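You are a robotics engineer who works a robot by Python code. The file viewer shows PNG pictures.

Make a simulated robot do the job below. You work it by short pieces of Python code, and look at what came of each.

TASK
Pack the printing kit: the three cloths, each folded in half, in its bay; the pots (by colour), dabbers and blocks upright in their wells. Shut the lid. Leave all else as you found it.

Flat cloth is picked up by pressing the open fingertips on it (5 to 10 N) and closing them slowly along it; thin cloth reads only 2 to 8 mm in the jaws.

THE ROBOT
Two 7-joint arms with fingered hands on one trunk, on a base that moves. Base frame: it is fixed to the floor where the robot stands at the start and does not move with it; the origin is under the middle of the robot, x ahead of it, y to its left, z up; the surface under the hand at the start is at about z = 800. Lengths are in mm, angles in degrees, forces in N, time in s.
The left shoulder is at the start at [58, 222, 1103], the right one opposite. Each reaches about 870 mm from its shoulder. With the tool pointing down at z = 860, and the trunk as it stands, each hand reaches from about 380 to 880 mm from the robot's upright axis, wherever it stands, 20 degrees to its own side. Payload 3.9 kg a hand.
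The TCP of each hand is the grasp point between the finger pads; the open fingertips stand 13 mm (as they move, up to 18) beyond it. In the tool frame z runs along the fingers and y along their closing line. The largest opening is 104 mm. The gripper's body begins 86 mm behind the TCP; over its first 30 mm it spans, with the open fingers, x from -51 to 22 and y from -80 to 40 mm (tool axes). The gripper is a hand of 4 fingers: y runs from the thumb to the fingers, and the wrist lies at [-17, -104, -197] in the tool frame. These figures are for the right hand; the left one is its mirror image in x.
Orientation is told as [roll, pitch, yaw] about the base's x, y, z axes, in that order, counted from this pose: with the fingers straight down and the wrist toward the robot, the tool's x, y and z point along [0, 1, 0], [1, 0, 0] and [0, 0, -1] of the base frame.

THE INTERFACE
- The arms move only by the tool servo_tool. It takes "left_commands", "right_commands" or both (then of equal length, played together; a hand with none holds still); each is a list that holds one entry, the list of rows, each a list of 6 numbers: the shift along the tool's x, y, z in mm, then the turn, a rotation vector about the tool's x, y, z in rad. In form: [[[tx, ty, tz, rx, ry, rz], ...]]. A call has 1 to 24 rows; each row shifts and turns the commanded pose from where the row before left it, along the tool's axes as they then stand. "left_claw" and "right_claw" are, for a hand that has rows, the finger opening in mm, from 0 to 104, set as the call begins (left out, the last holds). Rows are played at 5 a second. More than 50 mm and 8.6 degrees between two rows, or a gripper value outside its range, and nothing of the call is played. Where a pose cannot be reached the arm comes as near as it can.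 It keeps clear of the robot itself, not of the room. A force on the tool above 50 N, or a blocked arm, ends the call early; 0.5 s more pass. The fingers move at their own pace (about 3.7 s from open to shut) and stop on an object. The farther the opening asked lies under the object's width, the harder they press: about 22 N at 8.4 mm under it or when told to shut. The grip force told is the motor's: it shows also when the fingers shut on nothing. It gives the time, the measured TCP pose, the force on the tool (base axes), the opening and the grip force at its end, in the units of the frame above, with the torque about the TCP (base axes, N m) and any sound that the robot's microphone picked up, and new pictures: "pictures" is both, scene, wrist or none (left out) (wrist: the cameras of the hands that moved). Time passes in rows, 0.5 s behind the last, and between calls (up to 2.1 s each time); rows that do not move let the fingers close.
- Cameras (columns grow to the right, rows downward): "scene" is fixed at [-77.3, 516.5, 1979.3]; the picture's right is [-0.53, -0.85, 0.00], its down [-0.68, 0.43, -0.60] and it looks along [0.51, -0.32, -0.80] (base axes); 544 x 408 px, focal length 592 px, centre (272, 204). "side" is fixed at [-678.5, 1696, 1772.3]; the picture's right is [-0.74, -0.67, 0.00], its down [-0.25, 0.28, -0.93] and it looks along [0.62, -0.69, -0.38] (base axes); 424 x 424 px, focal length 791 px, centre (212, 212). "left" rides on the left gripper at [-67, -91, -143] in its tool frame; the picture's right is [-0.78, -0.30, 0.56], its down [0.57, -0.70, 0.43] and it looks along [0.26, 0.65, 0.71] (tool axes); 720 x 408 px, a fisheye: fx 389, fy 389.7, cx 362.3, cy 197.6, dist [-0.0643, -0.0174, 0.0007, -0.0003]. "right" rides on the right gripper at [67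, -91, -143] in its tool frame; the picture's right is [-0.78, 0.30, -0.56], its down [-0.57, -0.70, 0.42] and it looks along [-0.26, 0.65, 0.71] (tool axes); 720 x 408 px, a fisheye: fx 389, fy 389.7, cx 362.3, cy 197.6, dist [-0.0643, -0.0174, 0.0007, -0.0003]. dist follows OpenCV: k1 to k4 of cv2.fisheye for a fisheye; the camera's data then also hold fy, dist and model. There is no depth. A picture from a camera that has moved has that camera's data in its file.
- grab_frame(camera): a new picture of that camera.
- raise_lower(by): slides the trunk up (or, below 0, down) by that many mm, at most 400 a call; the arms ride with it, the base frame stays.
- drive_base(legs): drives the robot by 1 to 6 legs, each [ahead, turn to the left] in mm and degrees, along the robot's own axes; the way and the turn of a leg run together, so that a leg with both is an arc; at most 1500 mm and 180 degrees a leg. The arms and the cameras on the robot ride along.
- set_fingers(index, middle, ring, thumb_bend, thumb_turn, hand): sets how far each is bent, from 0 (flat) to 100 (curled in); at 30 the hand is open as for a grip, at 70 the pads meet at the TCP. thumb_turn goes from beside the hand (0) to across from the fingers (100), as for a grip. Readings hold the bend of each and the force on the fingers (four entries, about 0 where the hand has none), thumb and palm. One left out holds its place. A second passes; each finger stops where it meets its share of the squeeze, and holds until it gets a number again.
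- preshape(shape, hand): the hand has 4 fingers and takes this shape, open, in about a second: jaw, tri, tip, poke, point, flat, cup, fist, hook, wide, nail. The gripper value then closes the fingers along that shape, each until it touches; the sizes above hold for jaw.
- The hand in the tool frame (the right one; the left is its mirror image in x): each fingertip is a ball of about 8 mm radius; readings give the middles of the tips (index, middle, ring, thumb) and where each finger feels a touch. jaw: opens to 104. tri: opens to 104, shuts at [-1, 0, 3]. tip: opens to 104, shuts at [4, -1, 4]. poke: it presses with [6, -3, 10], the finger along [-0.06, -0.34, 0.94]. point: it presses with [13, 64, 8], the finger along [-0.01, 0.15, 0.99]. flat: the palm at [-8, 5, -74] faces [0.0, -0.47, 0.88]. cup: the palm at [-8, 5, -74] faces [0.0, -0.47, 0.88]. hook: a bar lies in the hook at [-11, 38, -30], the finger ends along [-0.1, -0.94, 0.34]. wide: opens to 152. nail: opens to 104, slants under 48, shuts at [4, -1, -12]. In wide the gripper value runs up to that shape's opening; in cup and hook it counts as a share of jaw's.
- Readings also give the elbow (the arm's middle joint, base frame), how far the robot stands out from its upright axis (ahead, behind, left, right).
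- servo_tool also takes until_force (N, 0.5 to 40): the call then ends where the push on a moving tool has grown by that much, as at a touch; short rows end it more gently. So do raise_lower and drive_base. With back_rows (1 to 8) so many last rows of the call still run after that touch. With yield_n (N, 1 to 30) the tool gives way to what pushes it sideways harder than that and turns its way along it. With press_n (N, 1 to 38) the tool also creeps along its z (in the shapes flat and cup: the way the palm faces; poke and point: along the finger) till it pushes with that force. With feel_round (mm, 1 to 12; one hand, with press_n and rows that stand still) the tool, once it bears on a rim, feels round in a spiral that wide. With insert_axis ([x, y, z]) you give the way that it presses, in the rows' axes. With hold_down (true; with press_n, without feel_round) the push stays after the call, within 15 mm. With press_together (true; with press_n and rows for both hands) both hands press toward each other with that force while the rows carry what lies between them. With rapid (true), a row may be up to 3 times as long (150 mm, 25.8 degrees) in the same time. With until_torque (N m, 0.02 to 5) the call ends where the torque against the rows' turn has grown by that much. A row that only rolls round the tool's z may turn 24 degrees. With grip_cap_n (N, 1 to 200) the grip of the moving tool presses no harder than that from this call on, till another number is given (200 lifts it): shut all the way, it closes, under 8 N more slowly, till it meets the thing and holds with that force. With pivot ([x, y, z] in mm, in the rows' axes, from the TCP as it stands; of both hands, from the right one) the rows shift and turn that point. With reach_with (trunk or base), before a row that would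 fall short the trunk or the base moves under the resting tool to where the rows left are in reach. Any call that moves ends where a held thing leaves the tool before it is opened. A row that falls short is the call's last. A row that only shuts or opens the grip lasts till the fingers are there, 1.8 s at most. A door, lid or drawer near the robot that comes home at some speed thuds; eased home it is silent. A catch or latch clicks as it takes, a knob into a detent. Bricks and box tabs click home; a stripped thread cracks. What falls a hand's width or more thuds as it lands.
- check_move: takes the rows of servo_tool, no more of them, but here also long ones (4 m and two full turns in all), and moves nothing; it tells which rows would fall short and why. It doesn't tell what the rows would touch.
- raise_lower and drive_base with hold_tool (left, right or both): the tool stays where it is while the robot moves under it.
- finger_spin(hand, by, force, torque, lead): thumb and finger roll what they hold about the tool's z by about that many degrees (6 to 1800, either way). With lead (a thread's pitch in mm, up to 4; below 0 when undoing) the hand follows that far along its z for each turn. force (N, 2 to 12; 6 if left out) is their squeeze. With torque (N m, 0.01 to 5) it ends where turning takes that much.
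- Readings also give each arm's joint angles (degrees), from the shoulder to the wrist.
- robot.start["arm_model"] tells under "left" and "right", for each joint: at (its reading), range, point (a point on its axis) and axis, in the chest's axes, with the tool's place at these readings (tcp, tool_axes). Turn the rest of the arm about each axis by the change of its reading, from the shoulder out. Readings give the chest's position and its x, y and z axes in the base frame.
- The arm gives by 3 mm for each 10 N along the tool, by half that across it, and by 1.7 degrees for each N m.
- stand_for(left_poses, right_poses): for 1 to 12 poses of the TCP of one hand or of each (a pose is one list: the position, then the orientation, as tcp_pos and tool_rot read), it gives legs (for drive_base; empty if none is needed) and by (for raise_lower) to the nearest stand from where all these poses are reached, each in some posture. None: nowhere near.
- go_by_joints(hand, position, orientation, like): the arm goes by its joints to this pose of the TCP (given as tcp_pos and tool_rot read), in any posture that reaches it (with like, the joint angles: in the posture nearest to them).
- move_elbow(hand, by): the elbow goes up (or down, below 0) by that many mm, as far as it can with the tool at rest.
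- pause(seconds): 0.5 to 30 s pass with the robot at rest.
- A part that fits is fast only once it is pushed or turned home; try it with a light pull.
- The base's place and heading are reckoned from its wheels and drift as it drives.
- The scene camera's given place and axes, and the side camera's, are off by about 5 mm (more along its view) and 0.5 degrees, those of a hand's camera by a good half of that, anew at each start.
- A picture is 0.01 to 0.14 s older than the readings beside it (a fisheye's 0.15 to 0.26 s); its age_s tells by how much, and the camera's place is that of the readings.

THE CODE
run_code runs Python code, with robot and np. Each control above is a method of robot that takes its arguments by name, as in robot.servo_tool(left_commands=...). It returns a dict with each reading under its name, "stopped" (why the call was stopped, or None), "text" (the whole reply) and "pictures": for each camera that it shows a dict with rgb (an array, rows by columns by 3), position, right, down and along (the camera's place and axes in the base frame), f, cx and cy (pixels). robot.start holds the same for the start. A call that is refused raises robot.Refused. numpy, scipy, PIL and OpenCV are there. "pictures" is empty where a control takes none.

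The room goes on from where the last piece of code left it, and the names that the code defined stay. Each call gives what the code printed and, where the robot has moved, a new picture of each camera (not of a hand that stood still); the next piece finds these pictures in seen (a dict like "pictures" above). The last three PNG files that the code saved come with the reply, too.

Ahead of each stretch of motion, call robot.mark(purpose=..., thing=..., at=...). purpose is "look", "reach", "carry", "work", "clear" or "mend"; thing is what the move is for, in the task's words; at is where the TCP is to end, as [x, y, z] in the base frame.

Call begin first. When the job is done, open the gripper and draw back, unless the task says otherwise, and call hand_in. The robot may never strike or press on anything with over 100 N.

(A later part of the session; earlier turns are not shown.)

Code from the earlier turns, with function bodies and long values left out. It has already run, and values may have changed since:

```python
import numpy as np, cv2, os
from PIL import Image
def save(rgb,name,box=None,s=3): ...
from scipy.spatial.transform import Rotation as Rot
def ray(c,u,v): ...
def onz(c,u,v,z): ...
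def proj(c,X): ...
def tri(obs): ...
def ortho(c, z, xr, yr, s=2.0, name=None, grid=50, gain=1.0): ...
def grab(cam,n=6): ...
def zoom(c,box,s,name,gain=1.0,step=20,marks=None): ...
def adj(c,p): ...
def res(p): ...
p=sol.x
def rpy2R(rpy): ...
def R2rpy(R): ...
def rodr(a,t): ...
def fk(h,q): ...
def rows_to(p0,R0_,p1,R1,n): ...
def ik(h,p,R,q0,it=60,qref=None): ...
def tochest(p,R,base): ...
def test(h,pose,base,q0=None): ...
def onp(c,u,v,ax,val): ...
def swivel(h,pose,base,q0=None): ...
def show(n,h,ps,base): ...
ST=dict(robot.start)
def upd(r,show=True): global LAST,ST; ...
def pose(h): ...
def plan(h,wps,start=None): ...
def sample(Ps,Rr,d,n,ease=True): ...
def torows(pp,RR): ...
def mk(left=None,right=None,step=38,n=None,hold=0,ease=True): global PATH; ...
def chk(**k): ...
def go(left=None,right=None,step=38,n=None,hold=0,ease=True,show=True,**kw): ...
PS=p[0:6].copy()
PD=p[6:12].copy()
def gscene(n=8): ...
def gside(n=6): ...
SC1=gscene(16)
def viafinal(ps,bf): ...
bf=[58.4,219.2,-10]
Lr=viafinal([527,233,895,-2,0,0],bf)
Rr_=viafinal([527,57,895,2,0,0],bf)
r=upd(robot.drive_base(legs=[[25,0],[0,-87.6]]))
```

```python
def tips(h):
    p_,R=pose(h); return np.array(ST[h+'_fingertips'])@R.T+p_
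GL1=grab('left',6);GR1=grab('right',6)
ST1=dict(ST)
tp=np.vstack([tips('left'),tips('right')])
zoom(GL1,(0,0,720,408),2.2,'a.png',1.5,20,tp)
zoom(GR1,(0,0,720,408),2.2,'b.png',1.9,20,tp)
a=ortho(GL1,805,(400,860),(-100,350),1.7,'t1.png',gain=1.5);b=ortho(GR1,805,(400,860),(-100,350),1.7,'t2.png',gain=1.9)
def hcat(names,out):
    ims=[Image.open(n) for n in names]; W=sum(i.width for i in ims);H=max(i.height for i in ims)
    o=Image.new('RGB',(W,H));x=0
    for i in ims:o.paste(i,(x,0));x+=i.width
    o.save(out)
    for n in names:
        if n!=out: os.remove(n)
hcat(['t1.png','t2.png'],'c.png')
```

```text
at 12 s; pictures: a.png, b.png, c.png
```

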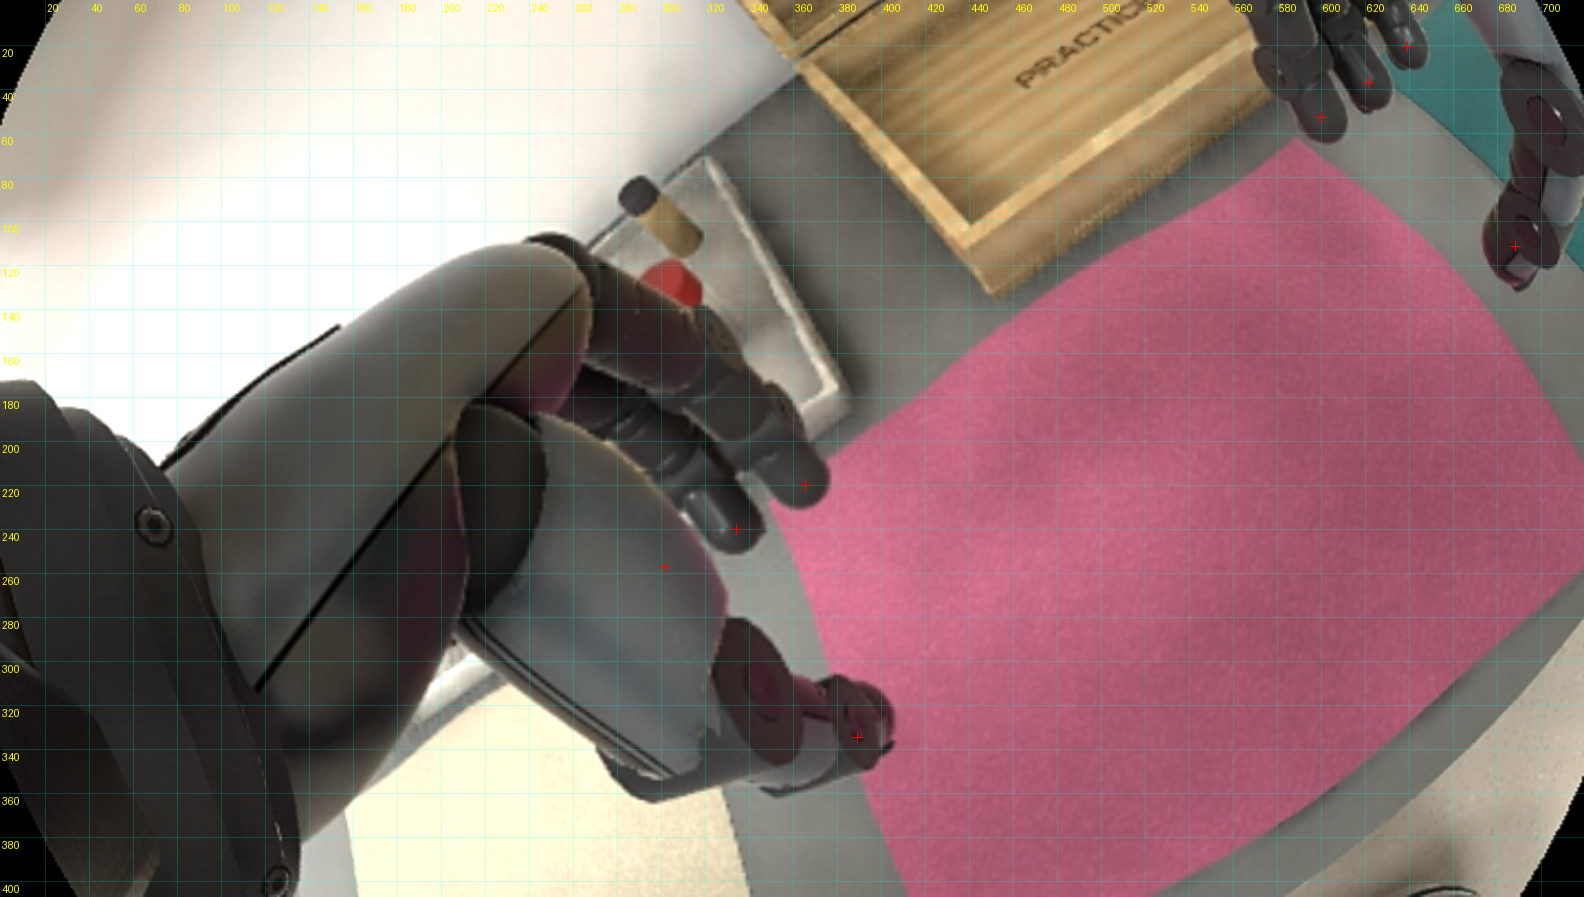

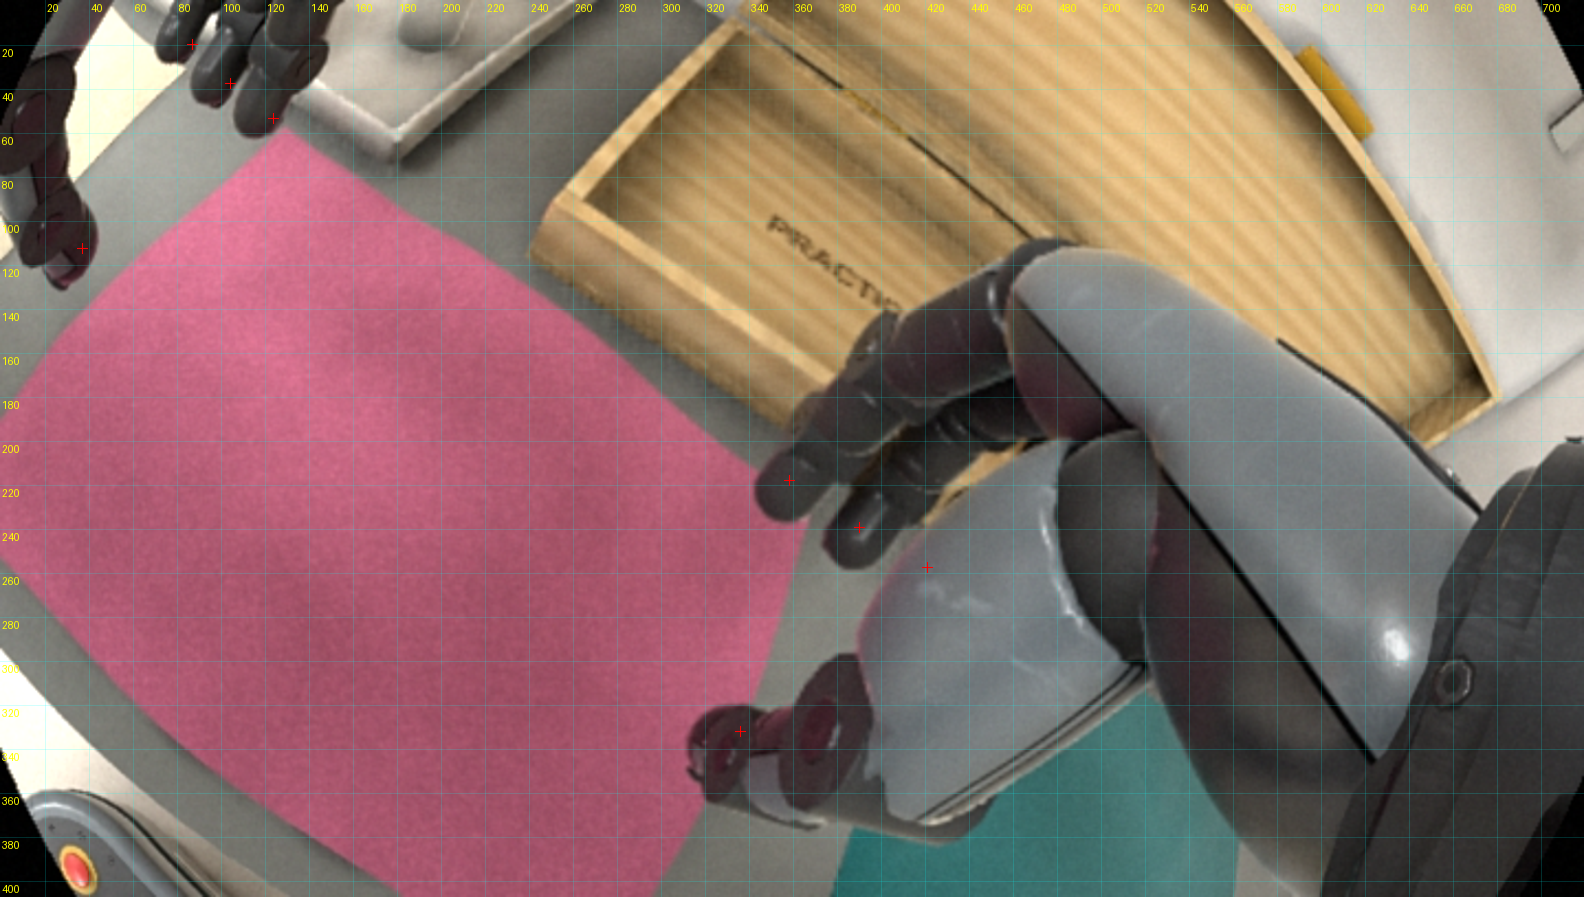

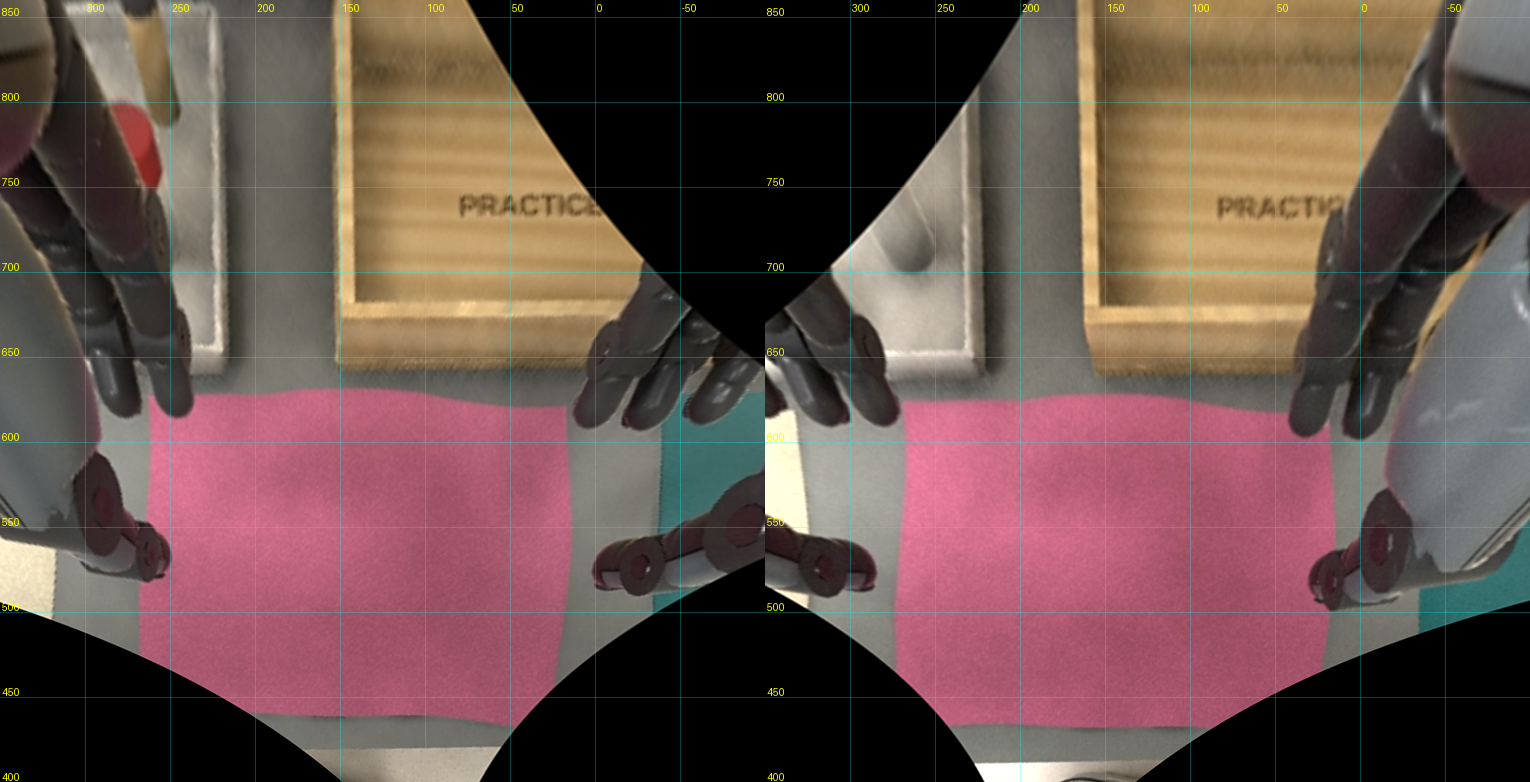

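```python
robot.mark(purpose='reach',thing='pink cloth',at=[528,142,817])
r=go(left=[[532,230,828,-2,0,-2]],right=[[525,55,828,2,0,-2]],step=22)
GL2=grab('left',4);GR2=grab('right',4);ST2=dict(ST)
Z=[0.]*6
r=upd(robot.servo_tool(left_commands=[[Z]*9],right_commands=[[Z]*9],press_n=7))
print(r['text'])
```

```text
t 13.4 stopped: None base [57.2, 220.7, -10.8] chest z 1099.1 out [560.0, 240.0, 510.0, 500.0]
  left [532.0, 230.4, 828.0] [-1.9, 0.2, -1.7] F [-0.1, 0.5, 0.3] w 44.1 gf 0.0 
      q [39.9, 56.9, -42.6, 128.0, -143.8, 91.3, -106.1] elb [387.0, 598.1, 995.0]
  right [525.2, 55.1, 827.8] [2.0, 0.2, -1.8] F [0.1, 0.3, 0.2] w 43.9 gf 0.1 
      q [51.7, 61.8, -53.9, 120.7, -133.0, 72.0, -118.7] elb [241.9, -258.2, 1043.1]
  >> left joints allow a turn about the tool's z of: [50.0, -290.0] | right joints allow a turn about the tool's z of: [310.0, -30.0]
t 15.7 stopped: None base [57.2, 220.7, -10.8] chest z 1099.2 out [560.0, 240.0, 510.0, 500.0]
  left [532.2, 230.4, 817.3] [-1.8, -0.4, -2.0] F [0.4, 1.4, 6.9] w 43.9 gf 0.0 
      q [39.3, 56.8, -44.0, 127.7, -145.7, 89.9, -105.8] elb [384.9, 597.9, 992.0]
  right [525.4, 55.8, 815.8] [1.9, -0.3, -1.9] F [0.0, -0.4, 6.8] w 43.8 gf 0.0 
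      q [50.9, 61.2, -55.0, 120.3, -135.3, 70.9, -118.0] elb [242.1, -257.1, 1037.9]
  >> left joints allow a turn about the tool's z of: [50.0, -290.0] | right joints allow a turn about the tool's z of: [310.0, -30.0]
time_s: 15.7
left_tcp_pos: [532.2, 230.4, 817.3]
left_tool_rot: [-1.8, -0.4, -2.0]
left_wrist_force: [0.4, 1.4, 6.9]
left_mean force: [0.41, 0.97, 4.24]
left_torque: [0.04, -0.11, 0.06]
left_grip_width: 43.9
left_gripper_force: 0.0
left_shape: jaw
left_bend: [53.0, 54.0, 53.0, 53.0, 100.0]
left_finger forces: [0.0, 0.0, 0.1, 0.0, 0.0, 0.0]
left_fingertips: [[-9.6, 28.6, 4.0], [10.7, 29.6, 3.3], [31.3, 30.1, 0.0], [0.3, -31.8, 3.3]]
left_joint angles: [39.3, 56.8, -44.0, 127.7, -145.7, 89.9, -105.8]
left_elbow: [384.9, 597.9, 992.0]
right_tcp_pos: [525.4, 55.8, 815.8]
right_tool_rot: [1.9, -0.3, -1.9]
right_wrist_force: [0.0, -0.4, 6.8]
right_mean force: [0.14, -0.46, 3.71]
right_torque: [-0.05, -0.15, -0.03]
right_grip_width: 43.8
right_gripper_force: 0.0
right_shape: jaw
right_bend: [53.0, 54.0, 53.0, 53.0, 100.0]
right_finger forces: [0.0, 0.1, 0.1, 0.0, 0.1, 0.0]
right_fingertips: [[9.4, 30.1, 4.7], [-11.5, 29.4, 3.4], [-31.5, 29.7, 0.6], [-0.6, -31.0, 3.1]]
right_joint angles: [50.9, 61.2, -55.0, 120.3, -135.3, 70.9, -118.0]
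right_elbow: [242.1, -257.1, 1037.9]
left joints allow a turn about the tool's z of: [50.0, -290.0]
right joints allow a turn about the tool's z of: [310.0, -30.0]
trunk travel left (down, up): [-552.0, 388.0]
robot x, y, heading: [57.2, 220.7, -10.8]
stands out: [560.0, 240.0, 510.0, 500.0]
chest position: [57.2, 220.9, 1099.2]
chest axes: [[0.9817, -0.1904, 0.0012], [0.1904, 0.9817, -0.0001], [-0.0012, 0.0003, 1.0]]
at 16 s; pictures: scene, right, left, side
```

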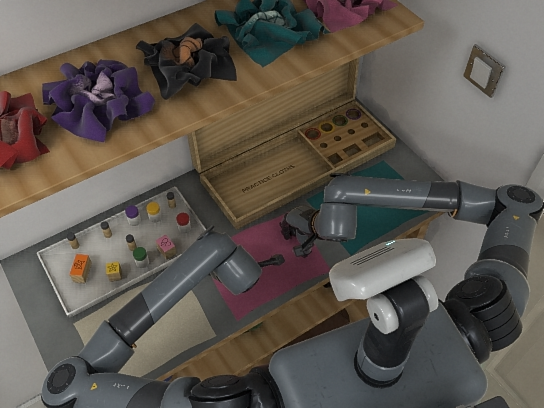

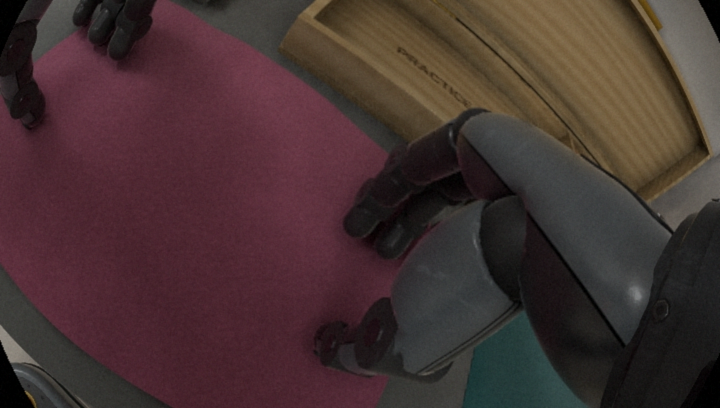

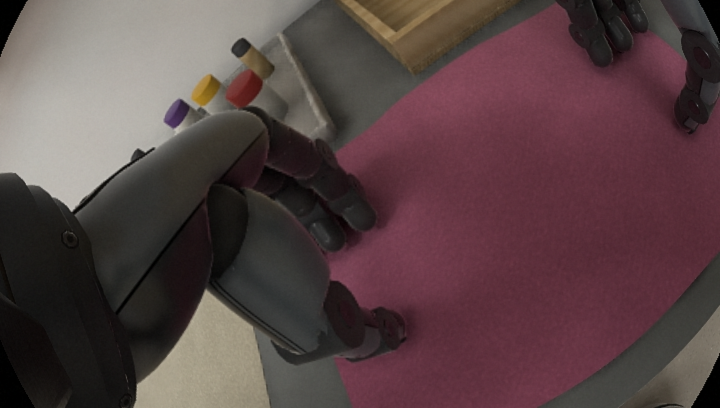

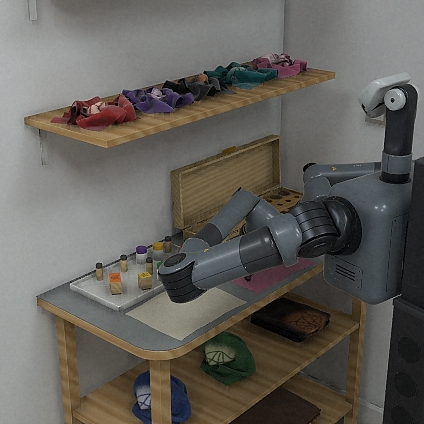

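```python
robot.mark(purpose='work',thing='pink cloth',at=[528,142,816])
tilt=[0,0,0,float(np.radians(-0.25)),0,0]   # tool x = base y
rows=[tilt,tilt]+[Z]*9
r=upd(robot.servo_tool(left_commands=[rows],right_commands=[rows],left_claw=0,right_claw=0,press_n=7))
print(ST['left_fingertips'],ST['right_fingertips'],ST['left_finger forces'],ST['right_finger forces'])
GL3=grab('left',4);GR3=grab('right',4);ST3=dict(ST)
zoom(GL3,(0,0,720,408),2.2,'a.png',1.6,0)
zoom(GR3,(0,0,720,408),2.2,'b.png',2.0,0)
ortho(GL3,803,(400,700),(-20,300),2.3,'t1.png',gain=1.5);ortho(GR3,803,(400,700),(-20,300),2.3,'t2.png',gain=1.9);hcat(['t1.png','t2.png'],'c.png')
```

```text
t 18.4 stopped: None base [57.1, 220.7, -10.8] chest z 1099.3 out [540.0, 240.0, 510.0, 500.0]
  left [530.0, 229.0, 818.5] [-2.0, -0.4, -2.1] F [-3.5, -0.5, 8.4] w 0.4 gf 15.8 
      q [39.3, 56.9, -44.0, 128.0, -145.5, 89.8, -105.6] elb [384.9, 597.9, 992.0]
  right [524.4, 56.4, 814.2] [1.9, -0.5, -1.8] F [0.9, 0.9, 5.7] w 5.0 gf 21.5 
      q [50.7, 61.1, -55.2, 120.5, -135.9, 70.8, -117.7] elb [242.0, -257.0, 1036.9]
  >> left joints allow a turn about the tool's z of: [50.0, -290.0] | right joints allow a turn about the tool's z of: [310.0, -40.0]
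[[-7.1, 2.6, 3.5], [10.6, 27.8, 3.2], [28.9, 0.7, 0.9], [1.2, -8.5, 5.0]] [[6.7, 3.3, 1.9], [-10.6, 1.2, 2.1], [-28.9, 0.9, 0.1], [0.6, -11.0, -0.5]] [0.0, 0.0, 0.0, 0.0, 5.6, 0.1] [0.0, 0.1, 0.0, 0.0, 0.0, 0.1]
at 19 s; pictures: scene, right, left, side, a.png, b.png, c.png
```

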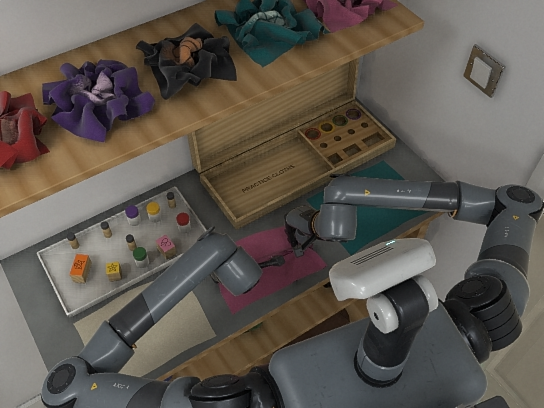

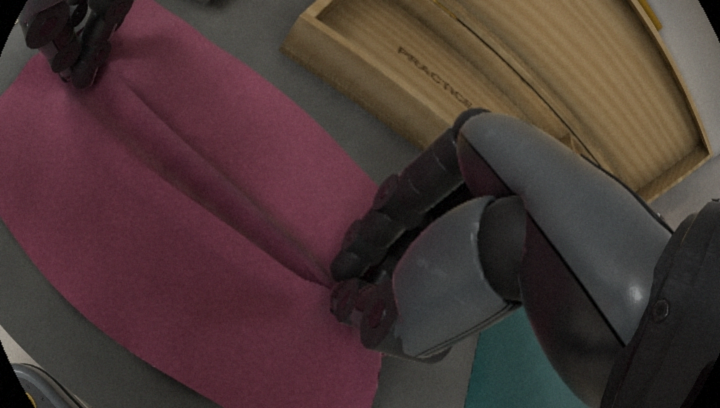

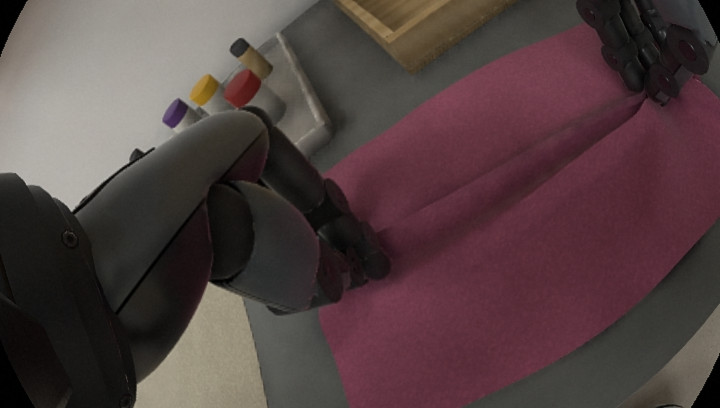

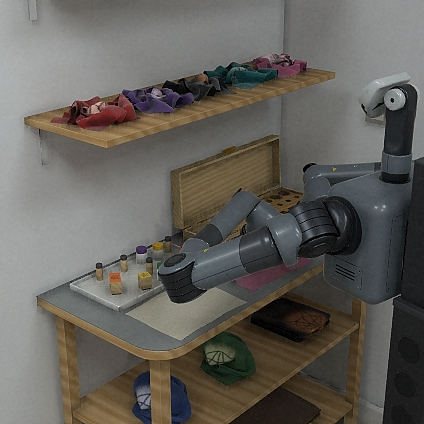

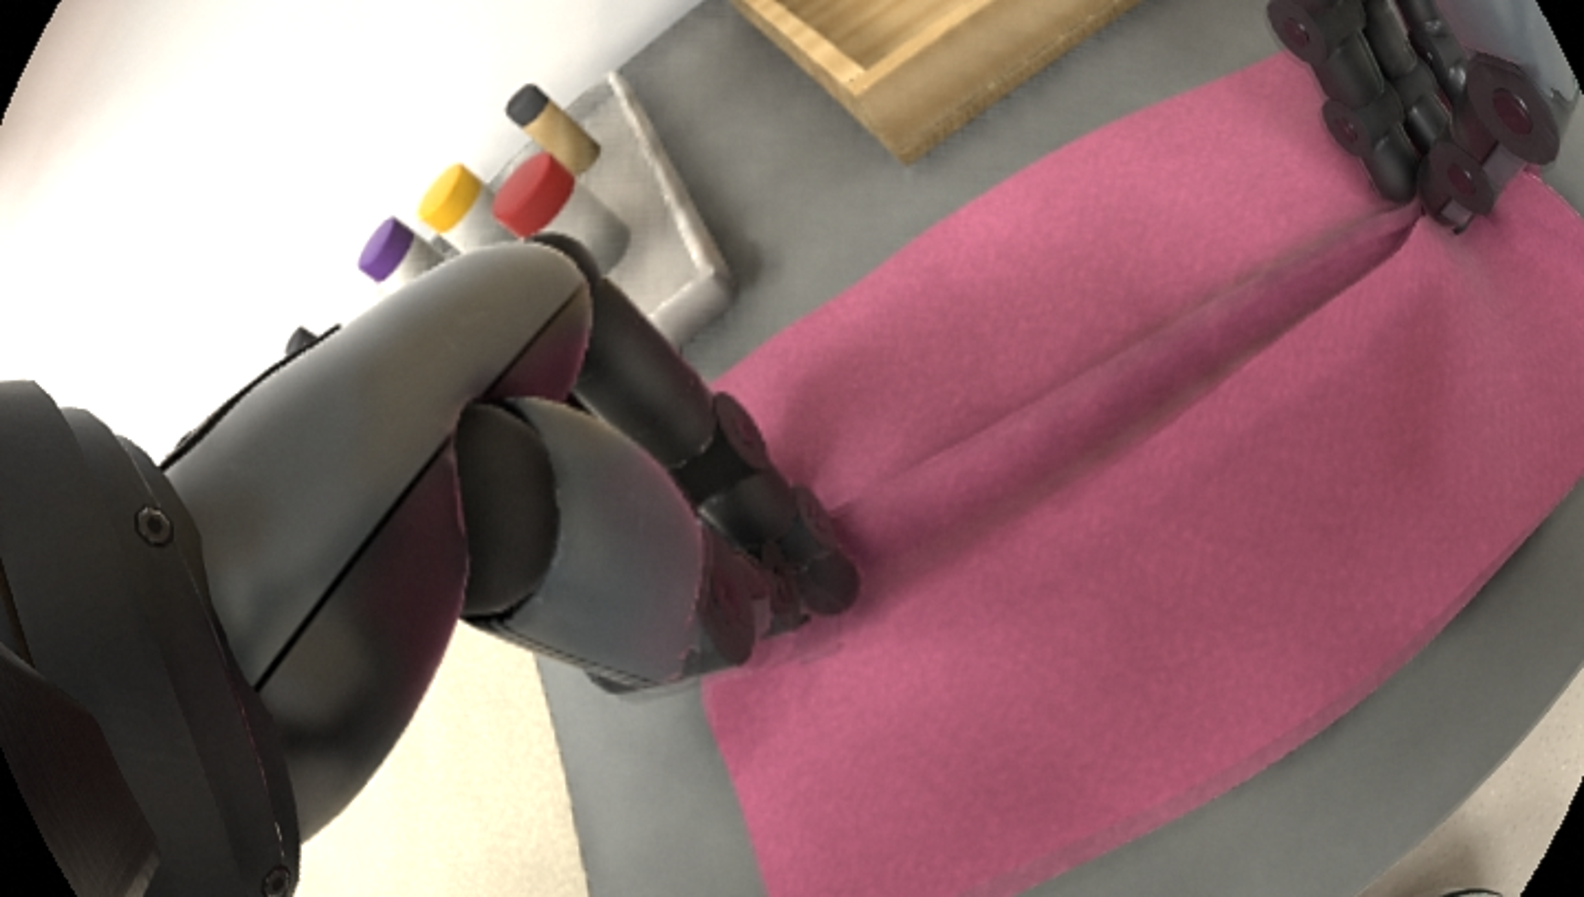

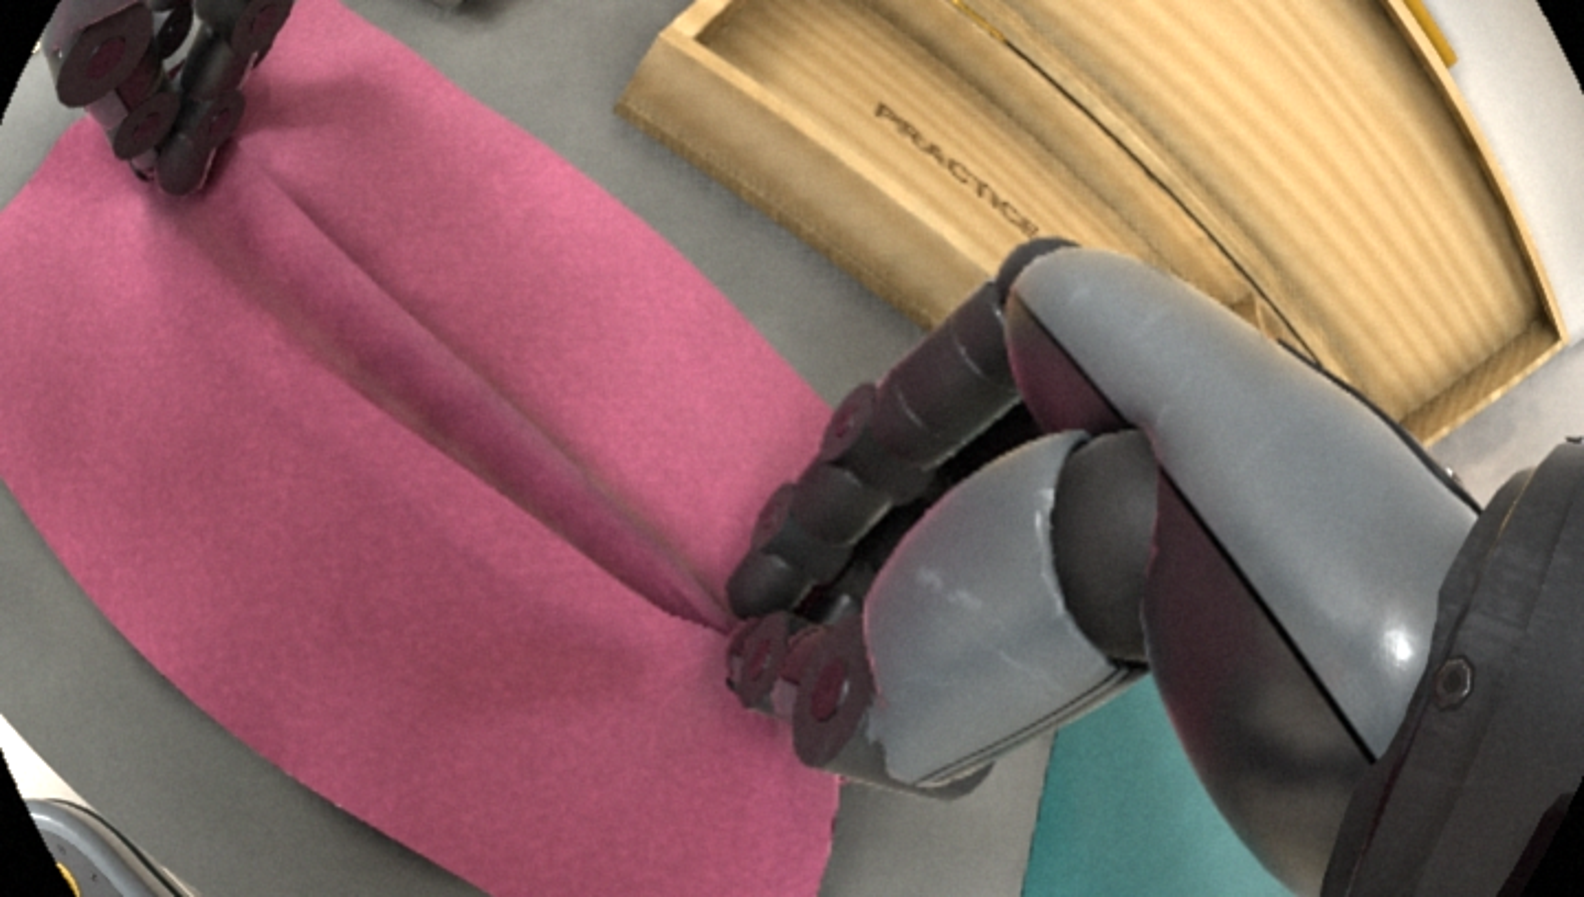

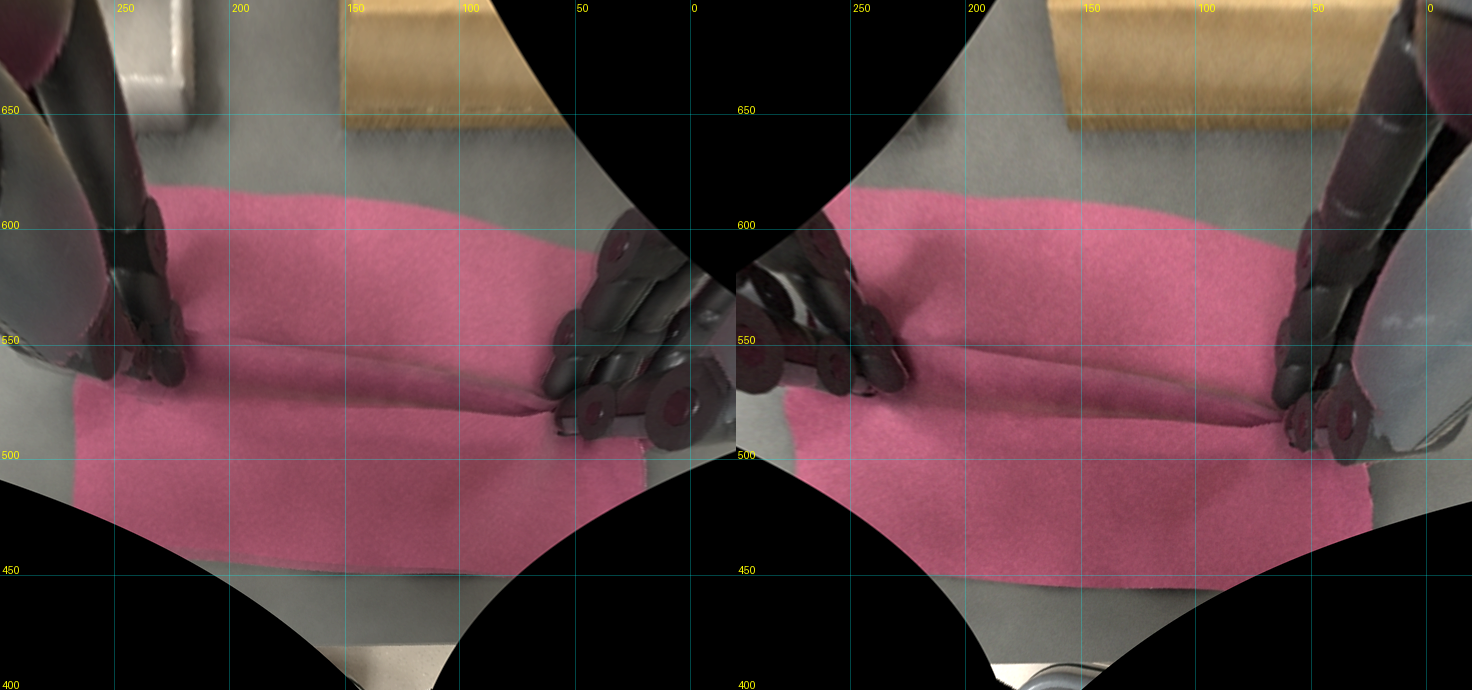

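```python
r=upd(robot.servo_tool(left_commands=[[Z]*6],left_claw=0,press_n=3))
print(ST['left_fingertips'],ST['left_finger forces'],ST['left_bend'])
def both(zt=803,xr=(400,700),yr=(-20,300),s=2.3,gl=1.6,gr=2.0):
    global GL,GR
    GL=grab('left',4);GR=grab('right',4)
    zoom(GL,(0,0,720,408),2.0,'a.png',gl,0); zoom(GR,(0,0,720,408),2.0,'b.png',gr,0)
    ortho(GL,zt,xr,yr,s,'t1.png',gain=gl);ortho(GR,zt,xr,yr,s,'t2.png',gain=gr);hcat(['t1.png','t2.png'],'c.png')
both()
```

```text
t 20.3 stopped: None base [57.2, 220.7, -10.8] chest z 1099.2 out [530.0, 240.0, 510.0, 500.0]
  left [531.1, 229.7, 815.8] [-1.9, -0.6, -2.1] F [-0.1, -1.3, 3.0] w 0.0 gf 22.0 
      q [39.1, 56.9, -44.3, 128.0, -146.1, 89.6, -105.5] elb [384.9, 597.9, 992.0]
  right [525.2, 56.8, 816.0] [1.9, -0.5, -1.8] F [0.0, 1.3, 8.3] w 0.0 gf 21.6 
      q [50.9, 61.1, -55.0, 120.6, -135.6, 70.9, -117.8] elb [241.9, -257.0, 1037.9]
  >> left joints allow a turn about the tool's z of: [50.0, -290.0]
[[-7.1, -1.3, 2.8], [11.4, 20.1, 1.4], [29.4, 6.5, -0.4], [4.2, 4.8, -1.0]] [0.0, 0.0, 0.1, 0.0, 0.1, 0.0] [71.0, 62.0, 70.0, 70.0, 100.0]
at 20 s; pictures: scene, side, a.png, b.png, c.png
```

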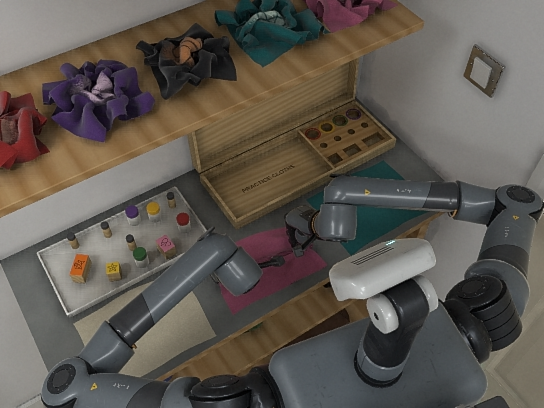

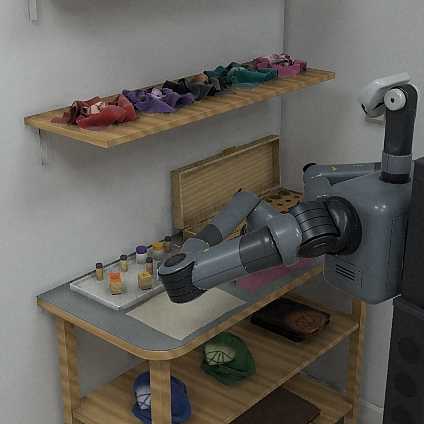

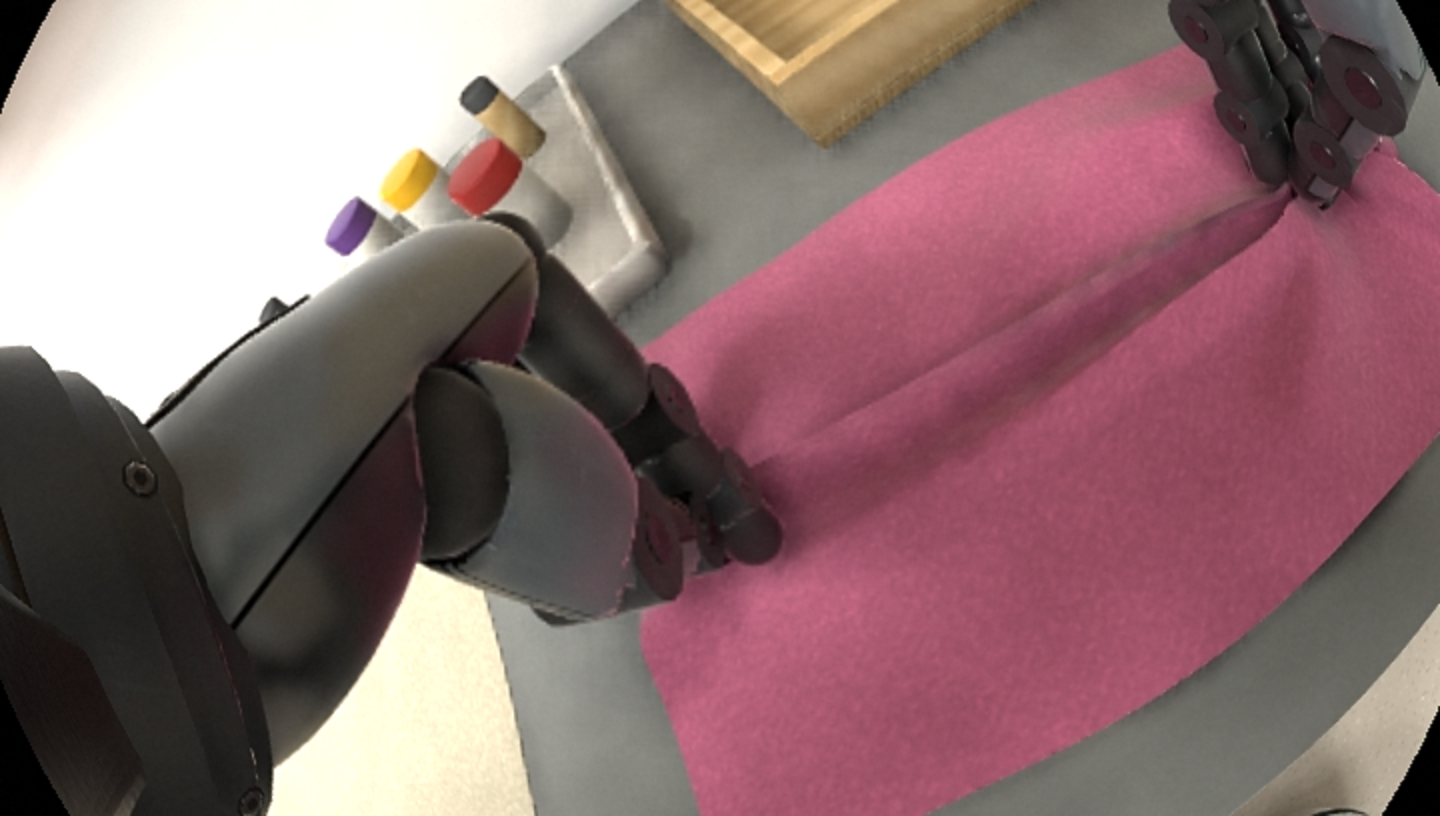

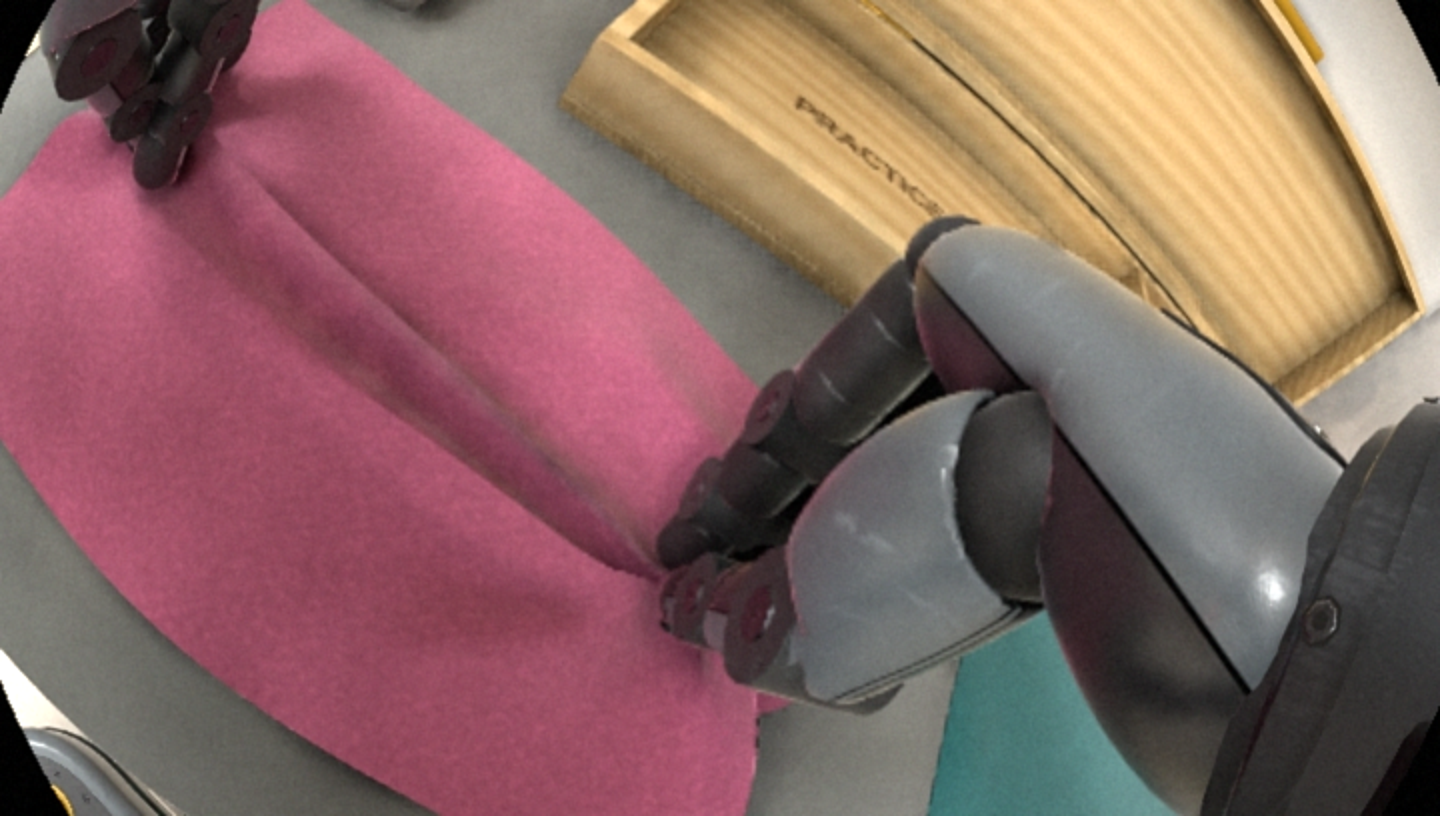

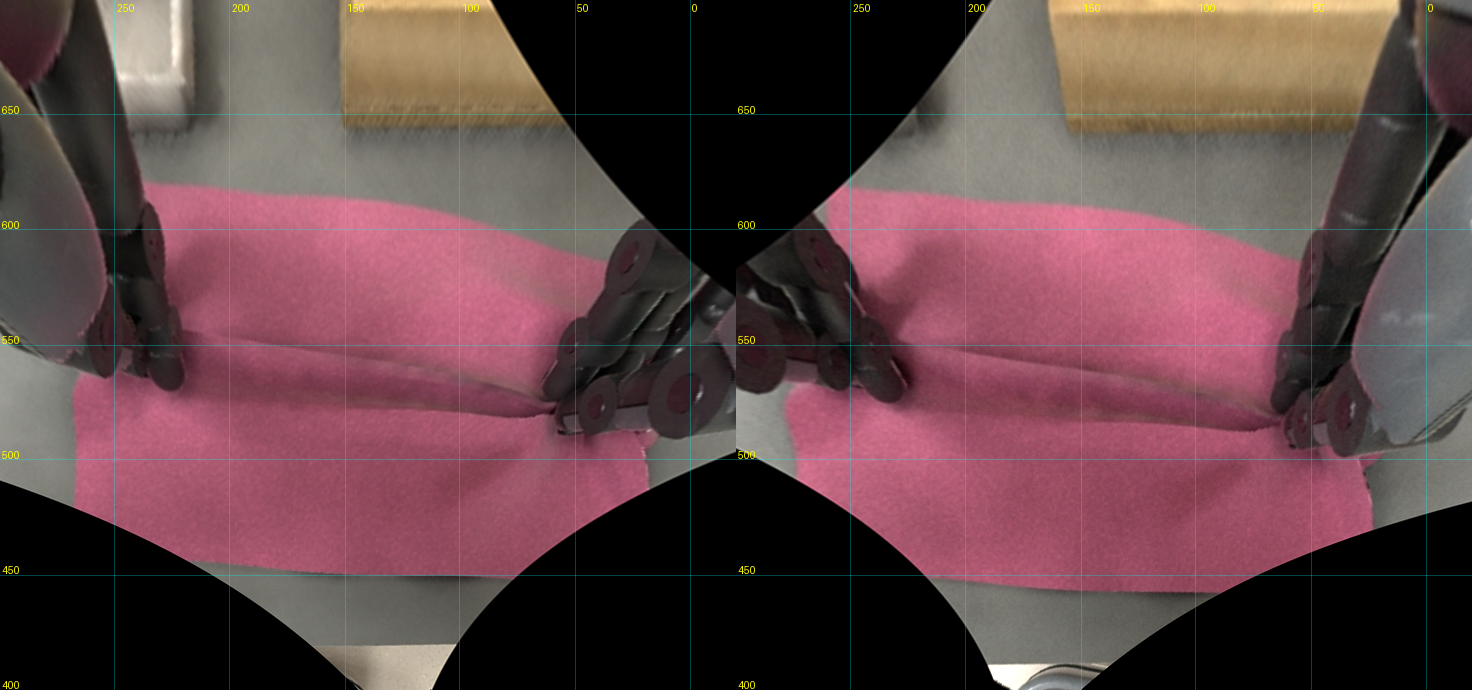

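```python
print(ST['right_fingertips'])
robot.mark(purpose='carry',thing='pink cloth',at=[528,142,842])
up=[0,0,-5.5,0,0,0]
r=upd(robot.servo_tool(left_commands=[[up]*5],right_commands=[[up]*5]))
print(ST['left_fingertips'],ST['right_fingertips'])
both()
```

```text
[[7.0, 1.5, 3.1], [-10.2, -0.4, 4.3], [-28.4, 0.1, 0.3], [-0.5, -9.5, 1.8]]
t 21.6 stopped: None base [57.2, 220.7, -10.8] chest z 1099.3 out [530.0, 240.0, 510.0, 510.0]
  left [531.5, 230.4, 842.1] [-1.9, -0.5, -2.1] F [-0.4, -0.9, -0.1] w 0.0 gf 22.2 
      q [41.4, 57.8, -41.9, 129.0, -142.2, 92.1, -106.0] elb [390.1, 598.2, 1003.0]
  right [524.9, 55.2, 839.2] [1.9, -0.3, -1.9] F [0.2, 1.0, 0.0] w 0.0 gf 21.7 
      q [52.7, 62.5, -53.3, 121.6, -132.1, 72.8, -118.4] elb [243.0, -260.1, 1049.1]
  >> left joints allow a turn about the tool's z of: [50.0, -290.0] | right joints allow a turn about the tool's z of: [310.0, -30.0]
[[-7.1, -1.3, 2.8], [11.4, 20.1, 1.4], [30.0, 5.9, 1.3], [4.2, 4.8, -1.0]] [[7.1, 0.5, 4.4], [-10.5, -0.5, 3.9], [-28.4, 0.1, 0.3], [0.0, -8.3, 1.7]]
at 22 s; pictures: scene, right, left, side, a.png, b.png, c.png
```

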